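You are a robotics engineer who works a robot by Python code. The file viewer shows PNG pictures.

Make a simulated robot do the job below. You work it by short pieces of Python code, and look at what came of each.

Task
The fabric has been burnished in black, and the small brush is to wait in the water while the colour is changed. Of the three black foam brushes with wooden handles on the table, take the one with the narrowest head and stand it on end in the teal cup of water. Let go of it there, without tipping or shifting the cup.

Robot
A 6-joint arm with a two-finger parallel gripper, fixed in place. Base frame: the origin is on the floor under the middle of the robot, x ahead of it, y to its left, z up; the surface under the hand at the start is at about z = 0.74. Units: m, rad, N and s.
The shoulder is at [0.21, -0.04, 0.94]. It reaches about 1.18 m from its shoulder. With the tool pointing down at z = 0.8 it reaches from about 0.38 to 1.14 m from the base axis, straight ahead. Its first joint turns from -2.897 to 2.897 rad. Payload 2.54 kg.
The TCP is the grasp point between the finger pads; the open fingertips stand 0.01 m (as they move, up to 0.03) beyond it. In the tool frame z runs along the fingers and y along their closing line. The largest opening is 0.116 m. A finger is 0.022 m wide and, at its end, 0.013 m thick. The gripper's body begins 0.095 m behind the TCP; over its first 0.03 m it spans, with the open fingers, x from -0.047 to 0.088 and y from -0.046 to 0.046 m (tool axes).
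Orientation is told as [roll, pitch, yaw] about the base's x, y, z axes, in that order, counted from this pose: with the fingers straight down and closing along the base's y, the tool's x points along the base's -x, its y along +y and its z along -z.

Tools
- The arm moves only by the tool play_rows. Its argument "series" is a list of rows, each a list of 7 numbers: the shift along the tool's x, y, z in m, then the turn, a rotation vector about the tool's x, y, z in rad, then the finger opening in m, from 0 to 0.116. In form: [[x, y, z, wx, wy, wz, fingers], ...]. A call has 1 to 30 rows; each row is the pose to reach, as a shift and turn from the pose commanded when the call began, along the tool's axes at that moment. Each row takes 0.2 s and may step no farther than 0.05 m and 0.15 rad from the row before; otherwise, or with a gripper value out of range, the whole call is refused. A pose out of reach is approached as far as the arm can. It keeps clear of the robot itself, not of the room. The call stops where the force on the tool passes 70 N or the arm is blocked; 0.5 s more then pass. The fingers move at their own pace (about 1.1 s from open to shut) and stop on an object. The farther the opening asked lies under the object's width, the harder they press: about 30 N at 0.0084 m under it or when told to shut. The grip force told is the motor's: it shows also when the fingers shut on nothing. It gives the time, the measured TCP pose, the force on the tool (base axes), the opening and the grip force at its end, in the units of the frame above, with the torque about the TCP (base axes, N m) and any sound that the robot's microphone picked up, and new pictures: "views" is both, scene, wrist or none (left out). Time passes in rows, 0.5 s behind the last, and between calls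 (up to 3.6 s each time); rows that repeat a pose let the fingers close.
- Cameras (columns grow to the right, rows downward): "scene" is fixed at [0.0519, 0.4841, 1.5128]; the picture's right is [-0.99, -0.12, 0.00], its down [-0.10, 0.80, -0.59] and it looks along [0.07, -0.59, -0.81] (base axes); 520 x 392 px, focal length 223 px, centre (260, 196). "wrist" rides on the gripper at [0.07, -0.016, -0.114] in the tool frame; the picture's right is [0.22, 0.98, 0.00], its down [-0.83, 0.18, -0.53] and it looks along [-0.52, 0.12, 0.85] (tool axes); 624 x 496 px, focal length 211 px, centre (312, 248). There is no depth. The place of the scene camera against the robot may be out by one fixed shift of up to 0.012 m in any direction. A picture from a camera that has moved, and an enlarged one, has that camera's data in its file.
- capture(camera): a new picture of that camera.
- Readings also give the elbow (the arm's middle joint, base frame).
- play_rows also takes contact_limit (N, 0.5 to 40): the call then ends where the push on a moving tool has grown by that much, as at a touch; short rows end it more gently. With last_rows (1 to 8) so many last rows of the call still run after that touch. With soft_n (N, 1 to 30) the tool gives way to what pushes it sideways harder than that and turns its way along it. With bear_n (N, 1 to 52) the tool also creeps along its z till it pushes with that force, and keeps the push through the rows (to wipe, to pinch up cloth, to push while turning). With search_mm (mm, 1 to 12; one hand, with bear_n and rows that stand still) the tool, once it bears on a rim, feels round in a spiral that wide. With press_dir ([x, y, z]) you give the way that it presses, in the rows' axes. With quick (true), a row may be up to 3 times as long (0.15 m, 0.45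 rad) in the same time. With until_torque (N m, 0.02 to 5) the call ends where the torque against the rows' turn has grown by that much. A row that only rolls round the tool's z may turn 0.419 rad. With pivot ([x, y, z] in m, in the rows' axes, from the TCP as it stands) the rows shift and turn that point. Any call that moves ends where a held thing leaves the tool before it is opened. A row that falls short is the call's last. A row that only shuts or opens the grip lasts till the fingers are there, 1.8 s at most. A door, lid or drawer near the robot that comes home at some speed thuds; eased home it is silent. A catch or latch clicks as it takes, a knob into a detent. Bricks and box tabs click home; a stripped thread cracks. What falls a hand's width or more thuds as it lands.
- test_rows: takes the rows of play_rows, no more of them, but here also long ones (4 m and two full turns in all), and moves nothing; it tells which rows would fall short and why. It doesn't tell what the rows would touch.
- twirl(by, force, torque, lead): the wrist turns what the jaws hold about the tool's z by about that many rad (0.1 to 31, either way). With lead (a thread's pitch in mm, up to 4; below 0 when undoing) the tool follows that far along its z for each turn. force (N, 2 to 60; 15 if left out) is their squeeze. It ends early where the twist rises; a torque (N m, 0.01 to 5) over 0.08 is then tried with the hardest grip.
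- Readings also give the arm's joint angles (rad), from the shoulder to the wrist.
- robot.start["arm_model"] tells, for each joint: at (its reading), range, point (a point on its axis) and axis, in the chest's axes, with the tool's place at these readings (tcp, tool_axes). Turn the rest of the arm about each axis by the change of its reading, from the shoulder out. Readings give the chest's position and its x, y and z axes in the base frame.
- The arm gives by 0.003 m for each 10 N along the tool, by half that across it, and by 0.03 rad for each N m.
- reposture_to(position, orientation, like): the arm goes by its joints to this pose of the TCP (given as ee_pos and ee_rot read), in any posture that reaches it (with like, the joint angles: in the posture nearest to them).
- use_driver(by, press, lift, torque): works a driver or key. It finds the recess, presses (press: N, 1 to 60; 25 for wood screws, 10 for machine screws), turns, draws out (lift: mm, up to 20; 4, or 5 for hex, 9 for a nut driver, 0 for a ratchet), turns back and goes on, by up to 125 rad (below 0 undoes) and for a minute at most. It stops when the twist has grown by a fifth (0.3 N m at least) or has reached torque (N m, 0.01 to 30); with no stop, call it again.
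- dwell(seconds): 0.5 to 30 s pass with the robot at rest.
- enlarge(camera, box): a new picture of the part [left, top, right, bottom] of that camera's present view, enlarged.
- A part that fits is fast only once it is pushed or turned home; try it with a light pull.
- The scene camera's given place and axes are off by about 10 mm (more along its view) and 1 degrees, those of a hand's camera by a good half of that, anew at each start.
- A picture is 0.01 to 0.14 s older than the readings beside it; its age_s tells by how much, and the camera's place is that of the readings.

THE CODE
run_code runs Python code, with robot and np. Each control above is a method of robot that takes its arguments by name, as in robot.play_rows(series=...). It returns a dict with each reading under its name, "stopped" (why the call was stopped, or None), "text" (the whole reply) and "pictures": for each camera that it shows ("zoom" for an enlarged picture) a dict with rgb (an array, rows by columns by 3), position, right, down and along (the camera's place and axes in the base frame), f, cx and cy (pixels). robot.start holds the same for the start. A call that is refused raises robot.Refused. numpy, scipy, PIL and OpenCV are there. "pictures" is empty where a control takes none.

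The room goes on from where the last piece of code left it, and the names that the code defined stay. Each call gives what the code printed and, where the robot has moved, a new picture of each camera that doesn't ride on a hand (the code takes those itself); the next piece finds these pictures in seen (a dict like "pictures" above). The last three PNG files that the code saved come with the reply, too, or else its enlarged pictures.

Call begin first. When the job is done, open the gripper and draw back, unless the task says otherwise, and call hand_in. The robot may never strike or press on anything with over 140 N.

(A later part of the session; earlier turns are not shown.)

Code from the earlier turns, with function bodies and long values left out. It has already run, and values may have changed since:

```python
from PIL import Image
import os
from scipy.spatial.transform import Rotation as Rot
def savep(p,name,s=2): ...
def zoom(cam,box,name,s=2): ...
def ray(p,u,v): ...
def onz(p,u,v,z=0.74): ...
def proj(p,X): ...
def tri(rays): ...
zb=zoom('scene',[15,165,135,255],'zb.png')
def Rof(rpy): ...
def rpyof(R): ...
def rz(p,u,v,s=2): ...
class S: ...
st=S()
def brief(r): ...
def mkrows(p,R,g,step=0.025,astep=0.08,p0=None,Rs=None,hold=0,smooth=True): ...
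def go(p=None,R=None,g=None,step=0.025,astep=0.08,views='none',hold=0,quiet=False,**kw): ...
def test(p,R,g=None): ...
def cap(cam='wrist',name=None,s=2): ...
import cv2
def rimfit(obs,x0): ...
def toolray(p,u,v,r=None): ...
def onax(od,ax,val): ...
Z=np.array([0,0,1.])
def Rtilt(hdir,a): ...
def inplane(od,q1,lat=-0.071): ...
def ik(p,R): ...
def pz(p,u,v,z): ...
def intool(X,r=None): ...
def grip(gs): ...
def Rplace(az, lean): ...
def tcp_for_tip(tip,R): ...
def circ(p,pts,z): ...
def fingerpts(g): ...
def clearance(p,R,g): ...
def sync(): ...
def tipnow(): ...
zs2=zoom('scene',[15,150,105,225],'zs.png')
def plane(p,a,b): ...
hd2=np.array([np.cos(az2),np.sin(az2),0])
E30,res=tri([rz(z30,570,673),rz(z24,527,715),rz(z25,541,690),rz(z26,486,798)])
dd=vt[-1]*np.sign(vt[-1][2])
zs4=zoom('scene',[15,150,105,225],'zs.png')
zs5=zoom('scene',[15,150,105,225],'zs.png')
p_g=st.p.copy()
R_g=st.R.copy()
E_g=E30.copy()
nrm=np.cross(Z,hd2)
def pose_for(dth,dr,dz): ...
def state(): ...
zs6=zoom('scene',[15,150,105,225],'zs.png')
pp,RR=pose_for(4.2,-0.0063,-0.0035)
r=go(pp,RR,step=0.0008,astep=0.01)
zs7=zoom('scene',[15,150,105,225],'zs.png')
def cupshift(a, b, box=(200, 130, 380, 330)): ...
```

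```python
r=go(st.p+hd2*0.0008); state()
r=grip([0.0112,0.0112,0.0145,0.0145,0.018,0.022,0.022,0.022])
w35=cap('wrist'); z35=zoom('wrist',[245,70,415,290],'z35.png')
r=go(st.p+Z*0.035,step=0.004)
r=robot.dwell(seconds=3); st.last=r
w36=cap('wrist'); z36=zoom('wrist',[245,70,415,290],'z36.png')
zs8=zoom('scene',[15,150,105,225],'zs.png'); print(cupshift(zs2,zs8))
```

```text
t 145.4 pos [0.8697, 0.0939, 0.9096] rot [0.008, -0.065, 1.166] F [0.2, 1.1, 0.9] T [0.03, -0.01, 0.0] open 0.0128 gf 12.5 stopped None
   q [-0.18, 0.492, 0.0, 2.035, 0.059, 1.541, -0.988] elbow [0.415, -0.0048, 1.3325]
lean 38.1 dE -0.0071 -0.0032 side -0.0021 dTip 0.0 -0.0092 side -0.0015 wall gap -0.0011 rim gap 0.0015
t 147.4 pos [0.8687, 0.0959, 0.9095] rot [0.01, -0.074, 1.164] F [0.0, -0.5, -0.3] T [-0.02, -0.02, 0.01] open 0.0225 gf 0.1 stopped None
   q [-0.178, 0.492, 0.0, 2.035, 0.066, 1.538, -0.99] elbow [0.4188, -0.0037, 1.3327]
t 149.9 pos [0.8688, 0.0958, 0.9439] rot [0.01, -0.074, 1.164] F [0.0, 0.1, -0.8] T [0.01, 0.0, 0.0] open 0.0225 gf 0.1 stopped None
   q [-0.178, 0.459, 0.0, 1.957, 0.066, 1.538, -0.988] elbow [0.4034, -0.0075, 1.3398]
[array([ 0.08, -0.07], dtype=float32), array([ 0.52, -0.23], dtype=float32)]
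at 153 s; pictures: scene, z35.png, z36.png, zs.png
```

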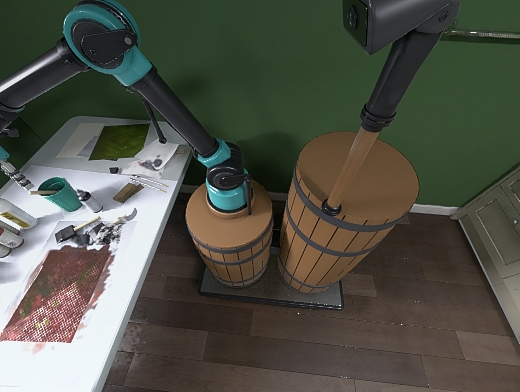

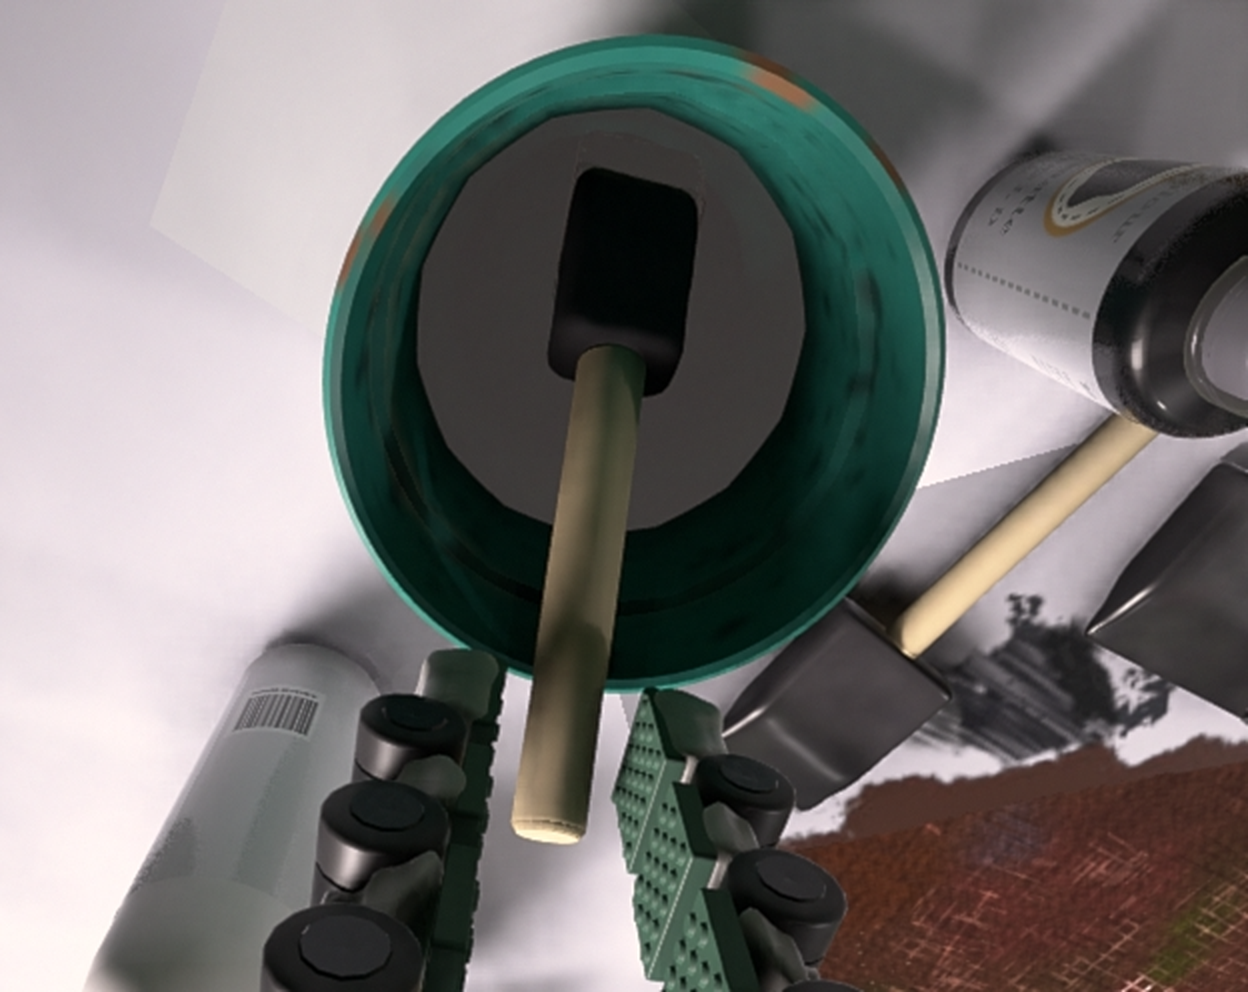

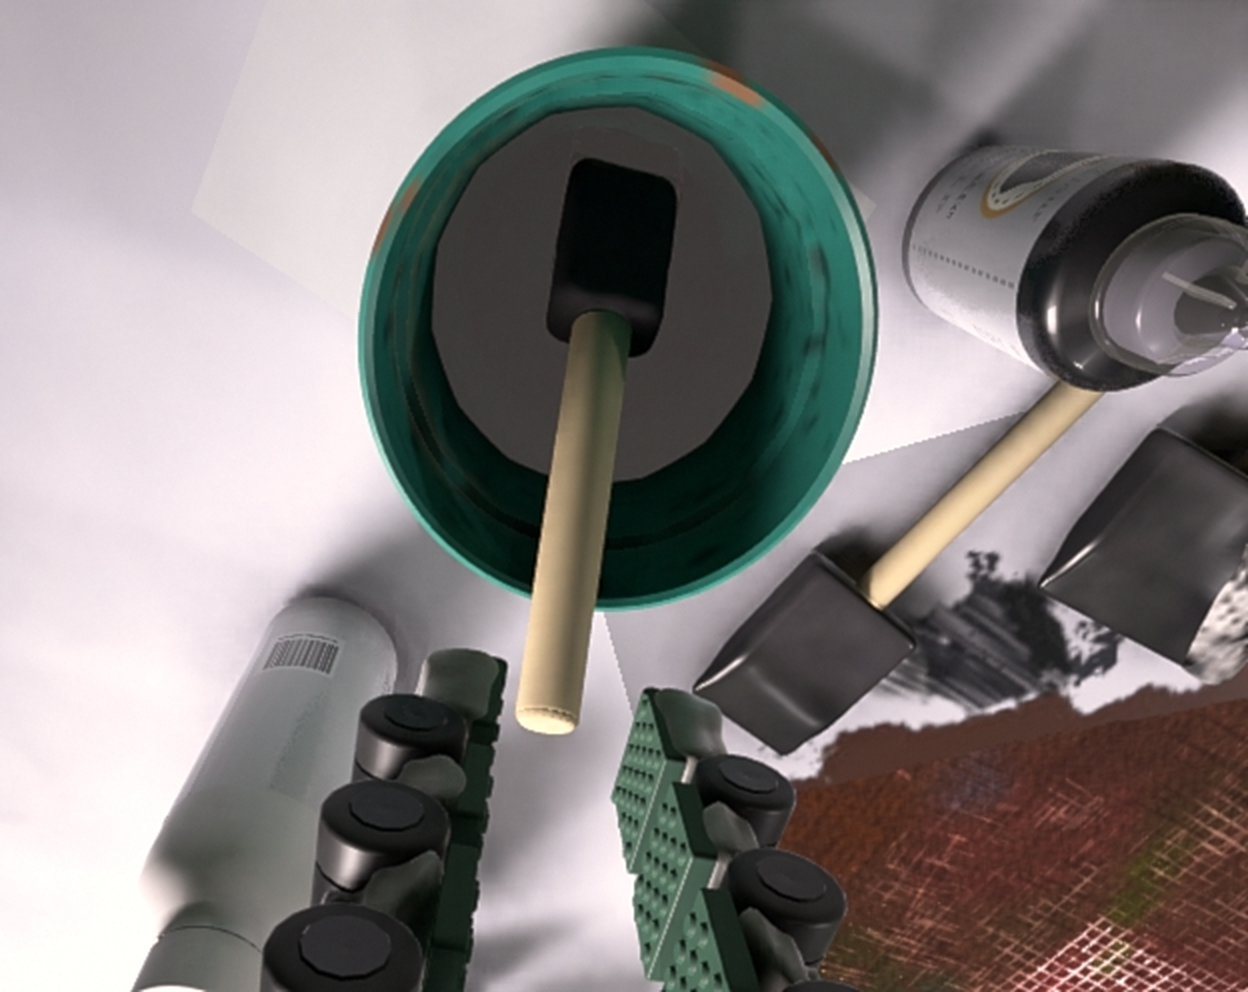

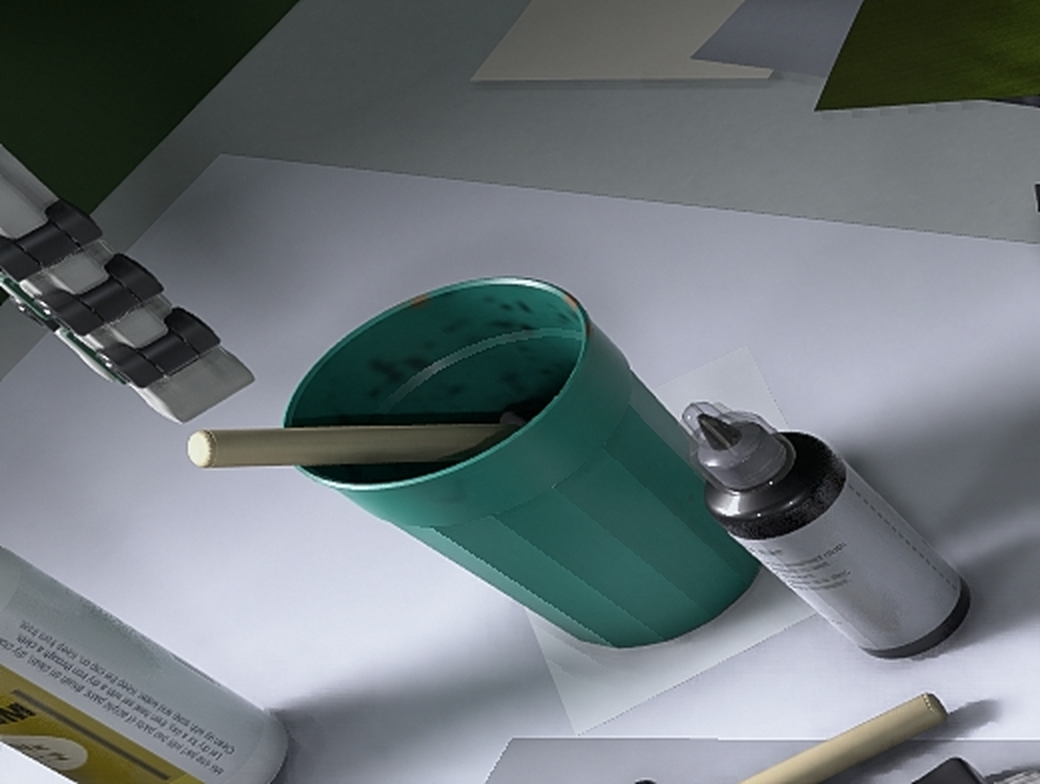

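```python
sync()
r=go(st.p+Z*0.13,step=0.012)
r=go([0.70,0.06,1.13],Rof([0,0,0]),g=0.116,step=0.02,astep=0.08)
r=robot.dwell(seconds=5); st.last=r; brief(r)
wf=cap('wrist','wf.png')
zf=zoom('scene',[15,165,135,255],'zf.png')
a=zb['rgb'].astype(float); b=zf['rgb'].astype(float); b*=a.mean()/b.mean()
Image.fromarray(np.clip(np.abs(a-b)*3,0,255).astype(np.uint8)).resize((1040,784)).save('diff.png')
zs9=zoom('scene',[15,150,105,225],'zs9.png'); os.remove('zs9.png'); print(cupshift(zs2,zs9))
```

```text
t 156.0 pos [0.8689, 0.0952, 1.0757] rot [0.01, -0.074, 1.164] F [0.6, -0.1, 0.4] T [-0.03, 0.01, -0.02] open 0.0225 gf 0.0 stopped None
   q [-0.18, 0.391, 0.0, 1.649, 0.066, 1.538, -0.988] elbow [0.3788, -0.0115, 1.3526]
t 159.8 pos [0.7002, 0.0604, 1.131] rot [-0.002, -0.007, -0.001] F [0.1, -0.5, 0.1] T [-0.03, -0.02, -0.02] open 0.1156 gf 0.0 stopped None
   q [-0.202, 0.007, 0.0, 1.592, -0.002, 1.566, 0.206] elbow [0.2116, -0.0379, 1.3849]
t 164.8 pos [0.7, 0.0602, 1.1311] rot [-0.002, -0.007, -0.001] F [0.7, 0.9, -0.2] T [0.0, -0.05, -0.02] open 0.1156 gf 0.0 stopped None
   q [-0.202, 0.007, 0.0, 1.592, -0.002, 1.566, 0.204] elbow [0.2116, -0.0379, 1.3849]
[array([ 0.11, -0.05], dtype=float32), array([ 0.52, -0.22], dtype=float32)]
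at 165 s; pictures: scene, wf.png, zf.png, diff.png
```

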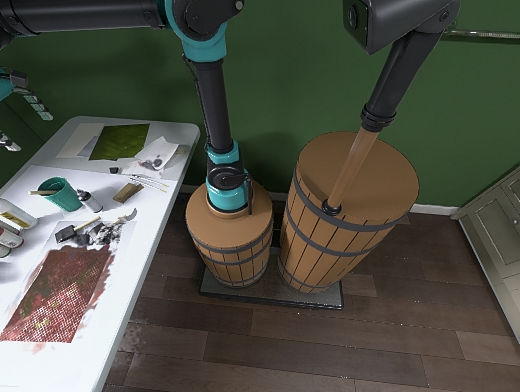

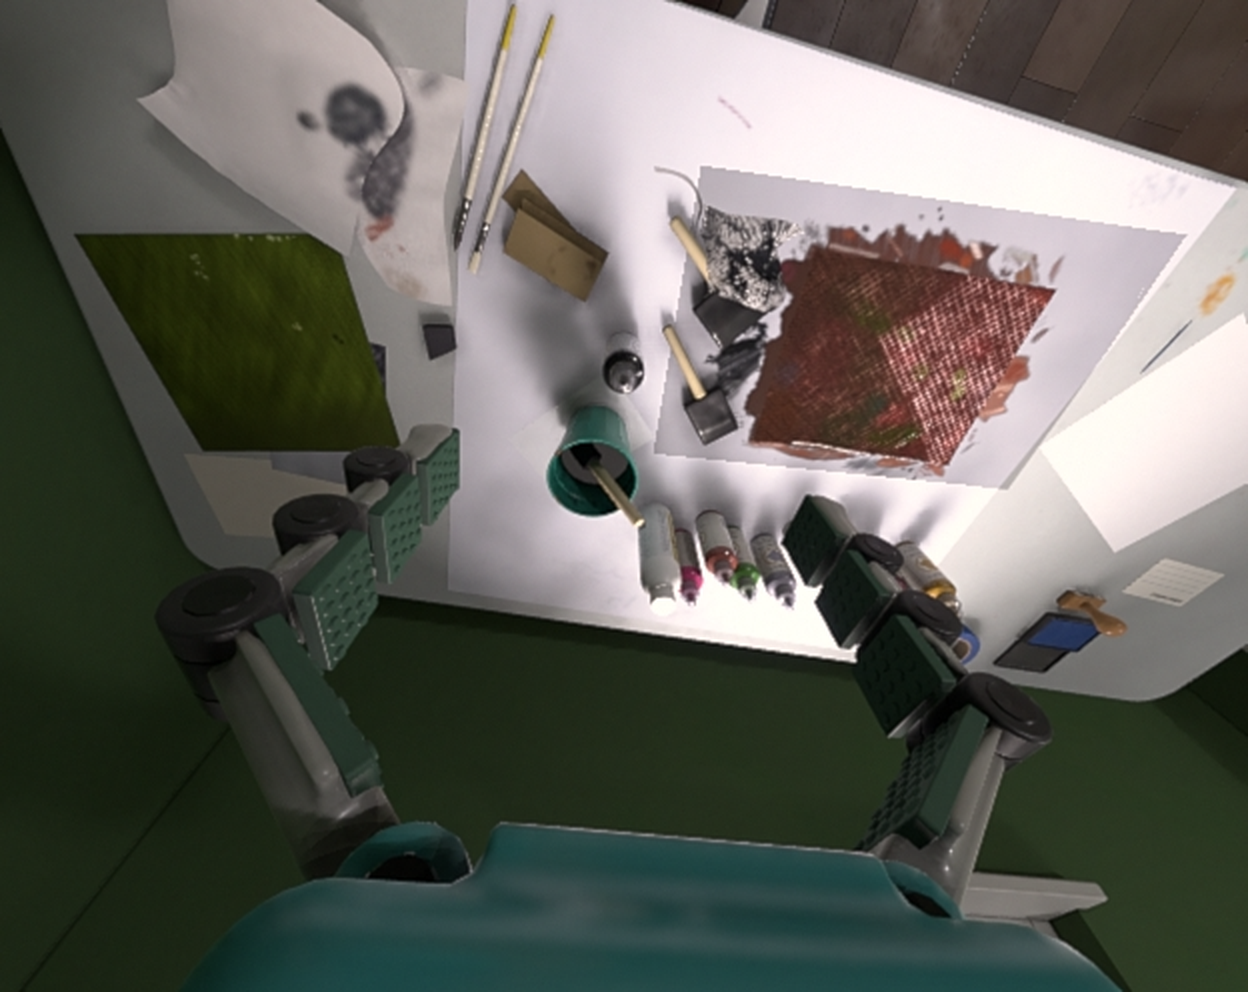

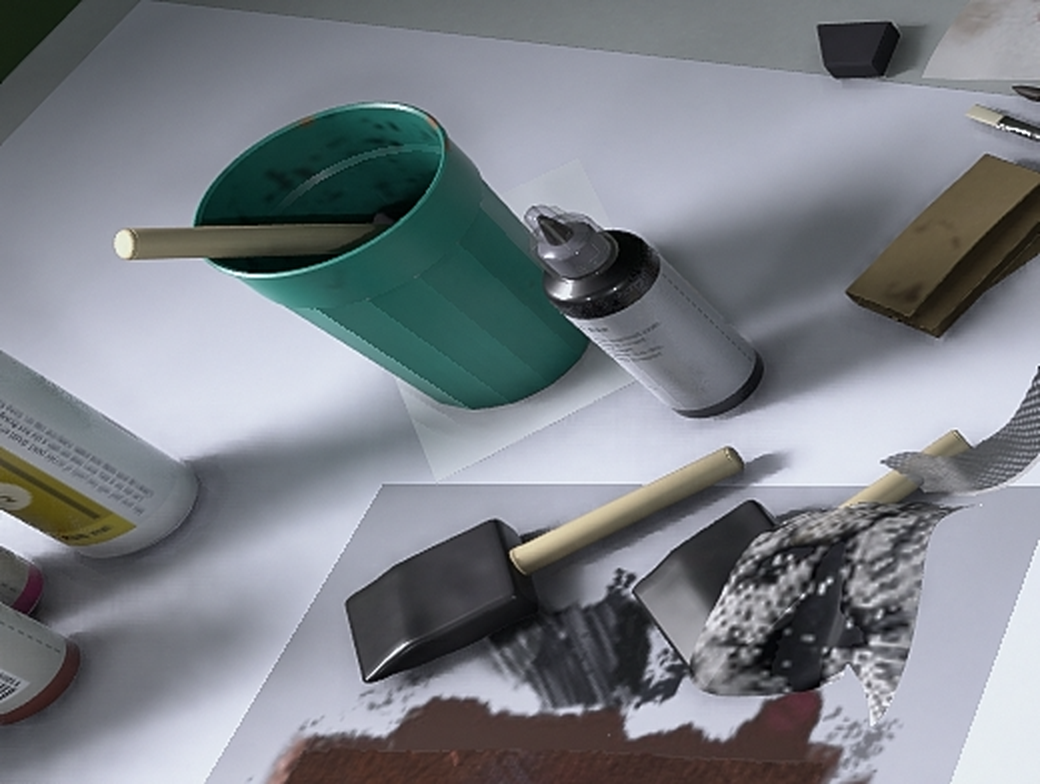

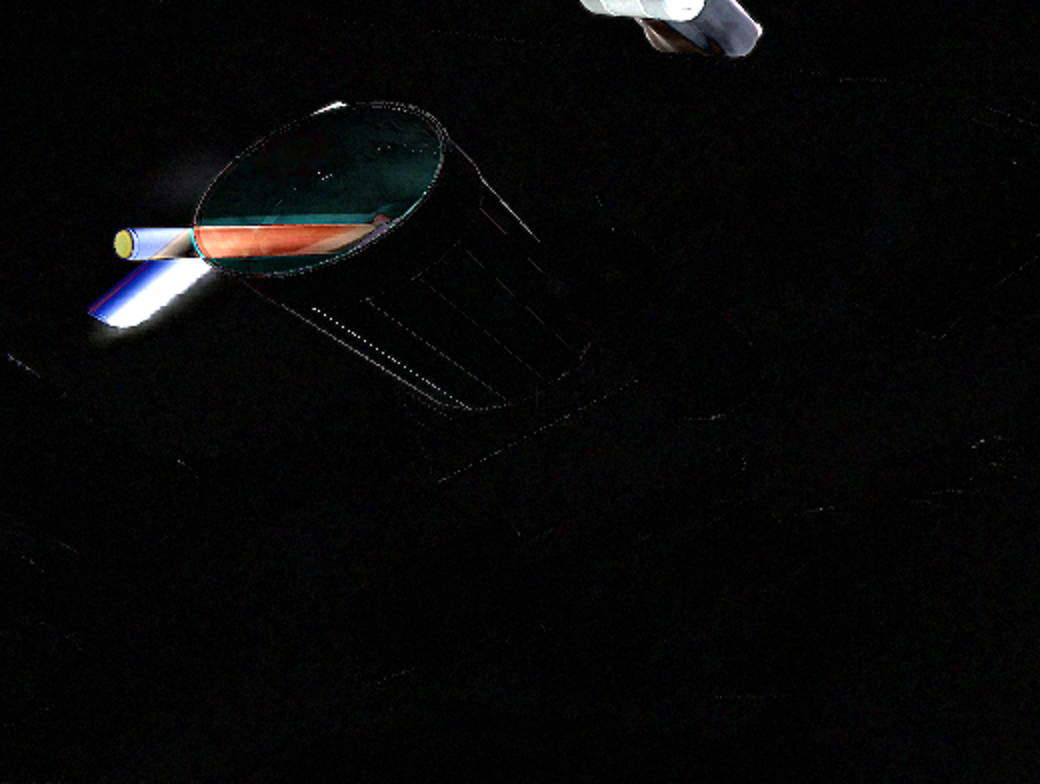

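Request:
hand_in()

```text
Handed in.
```

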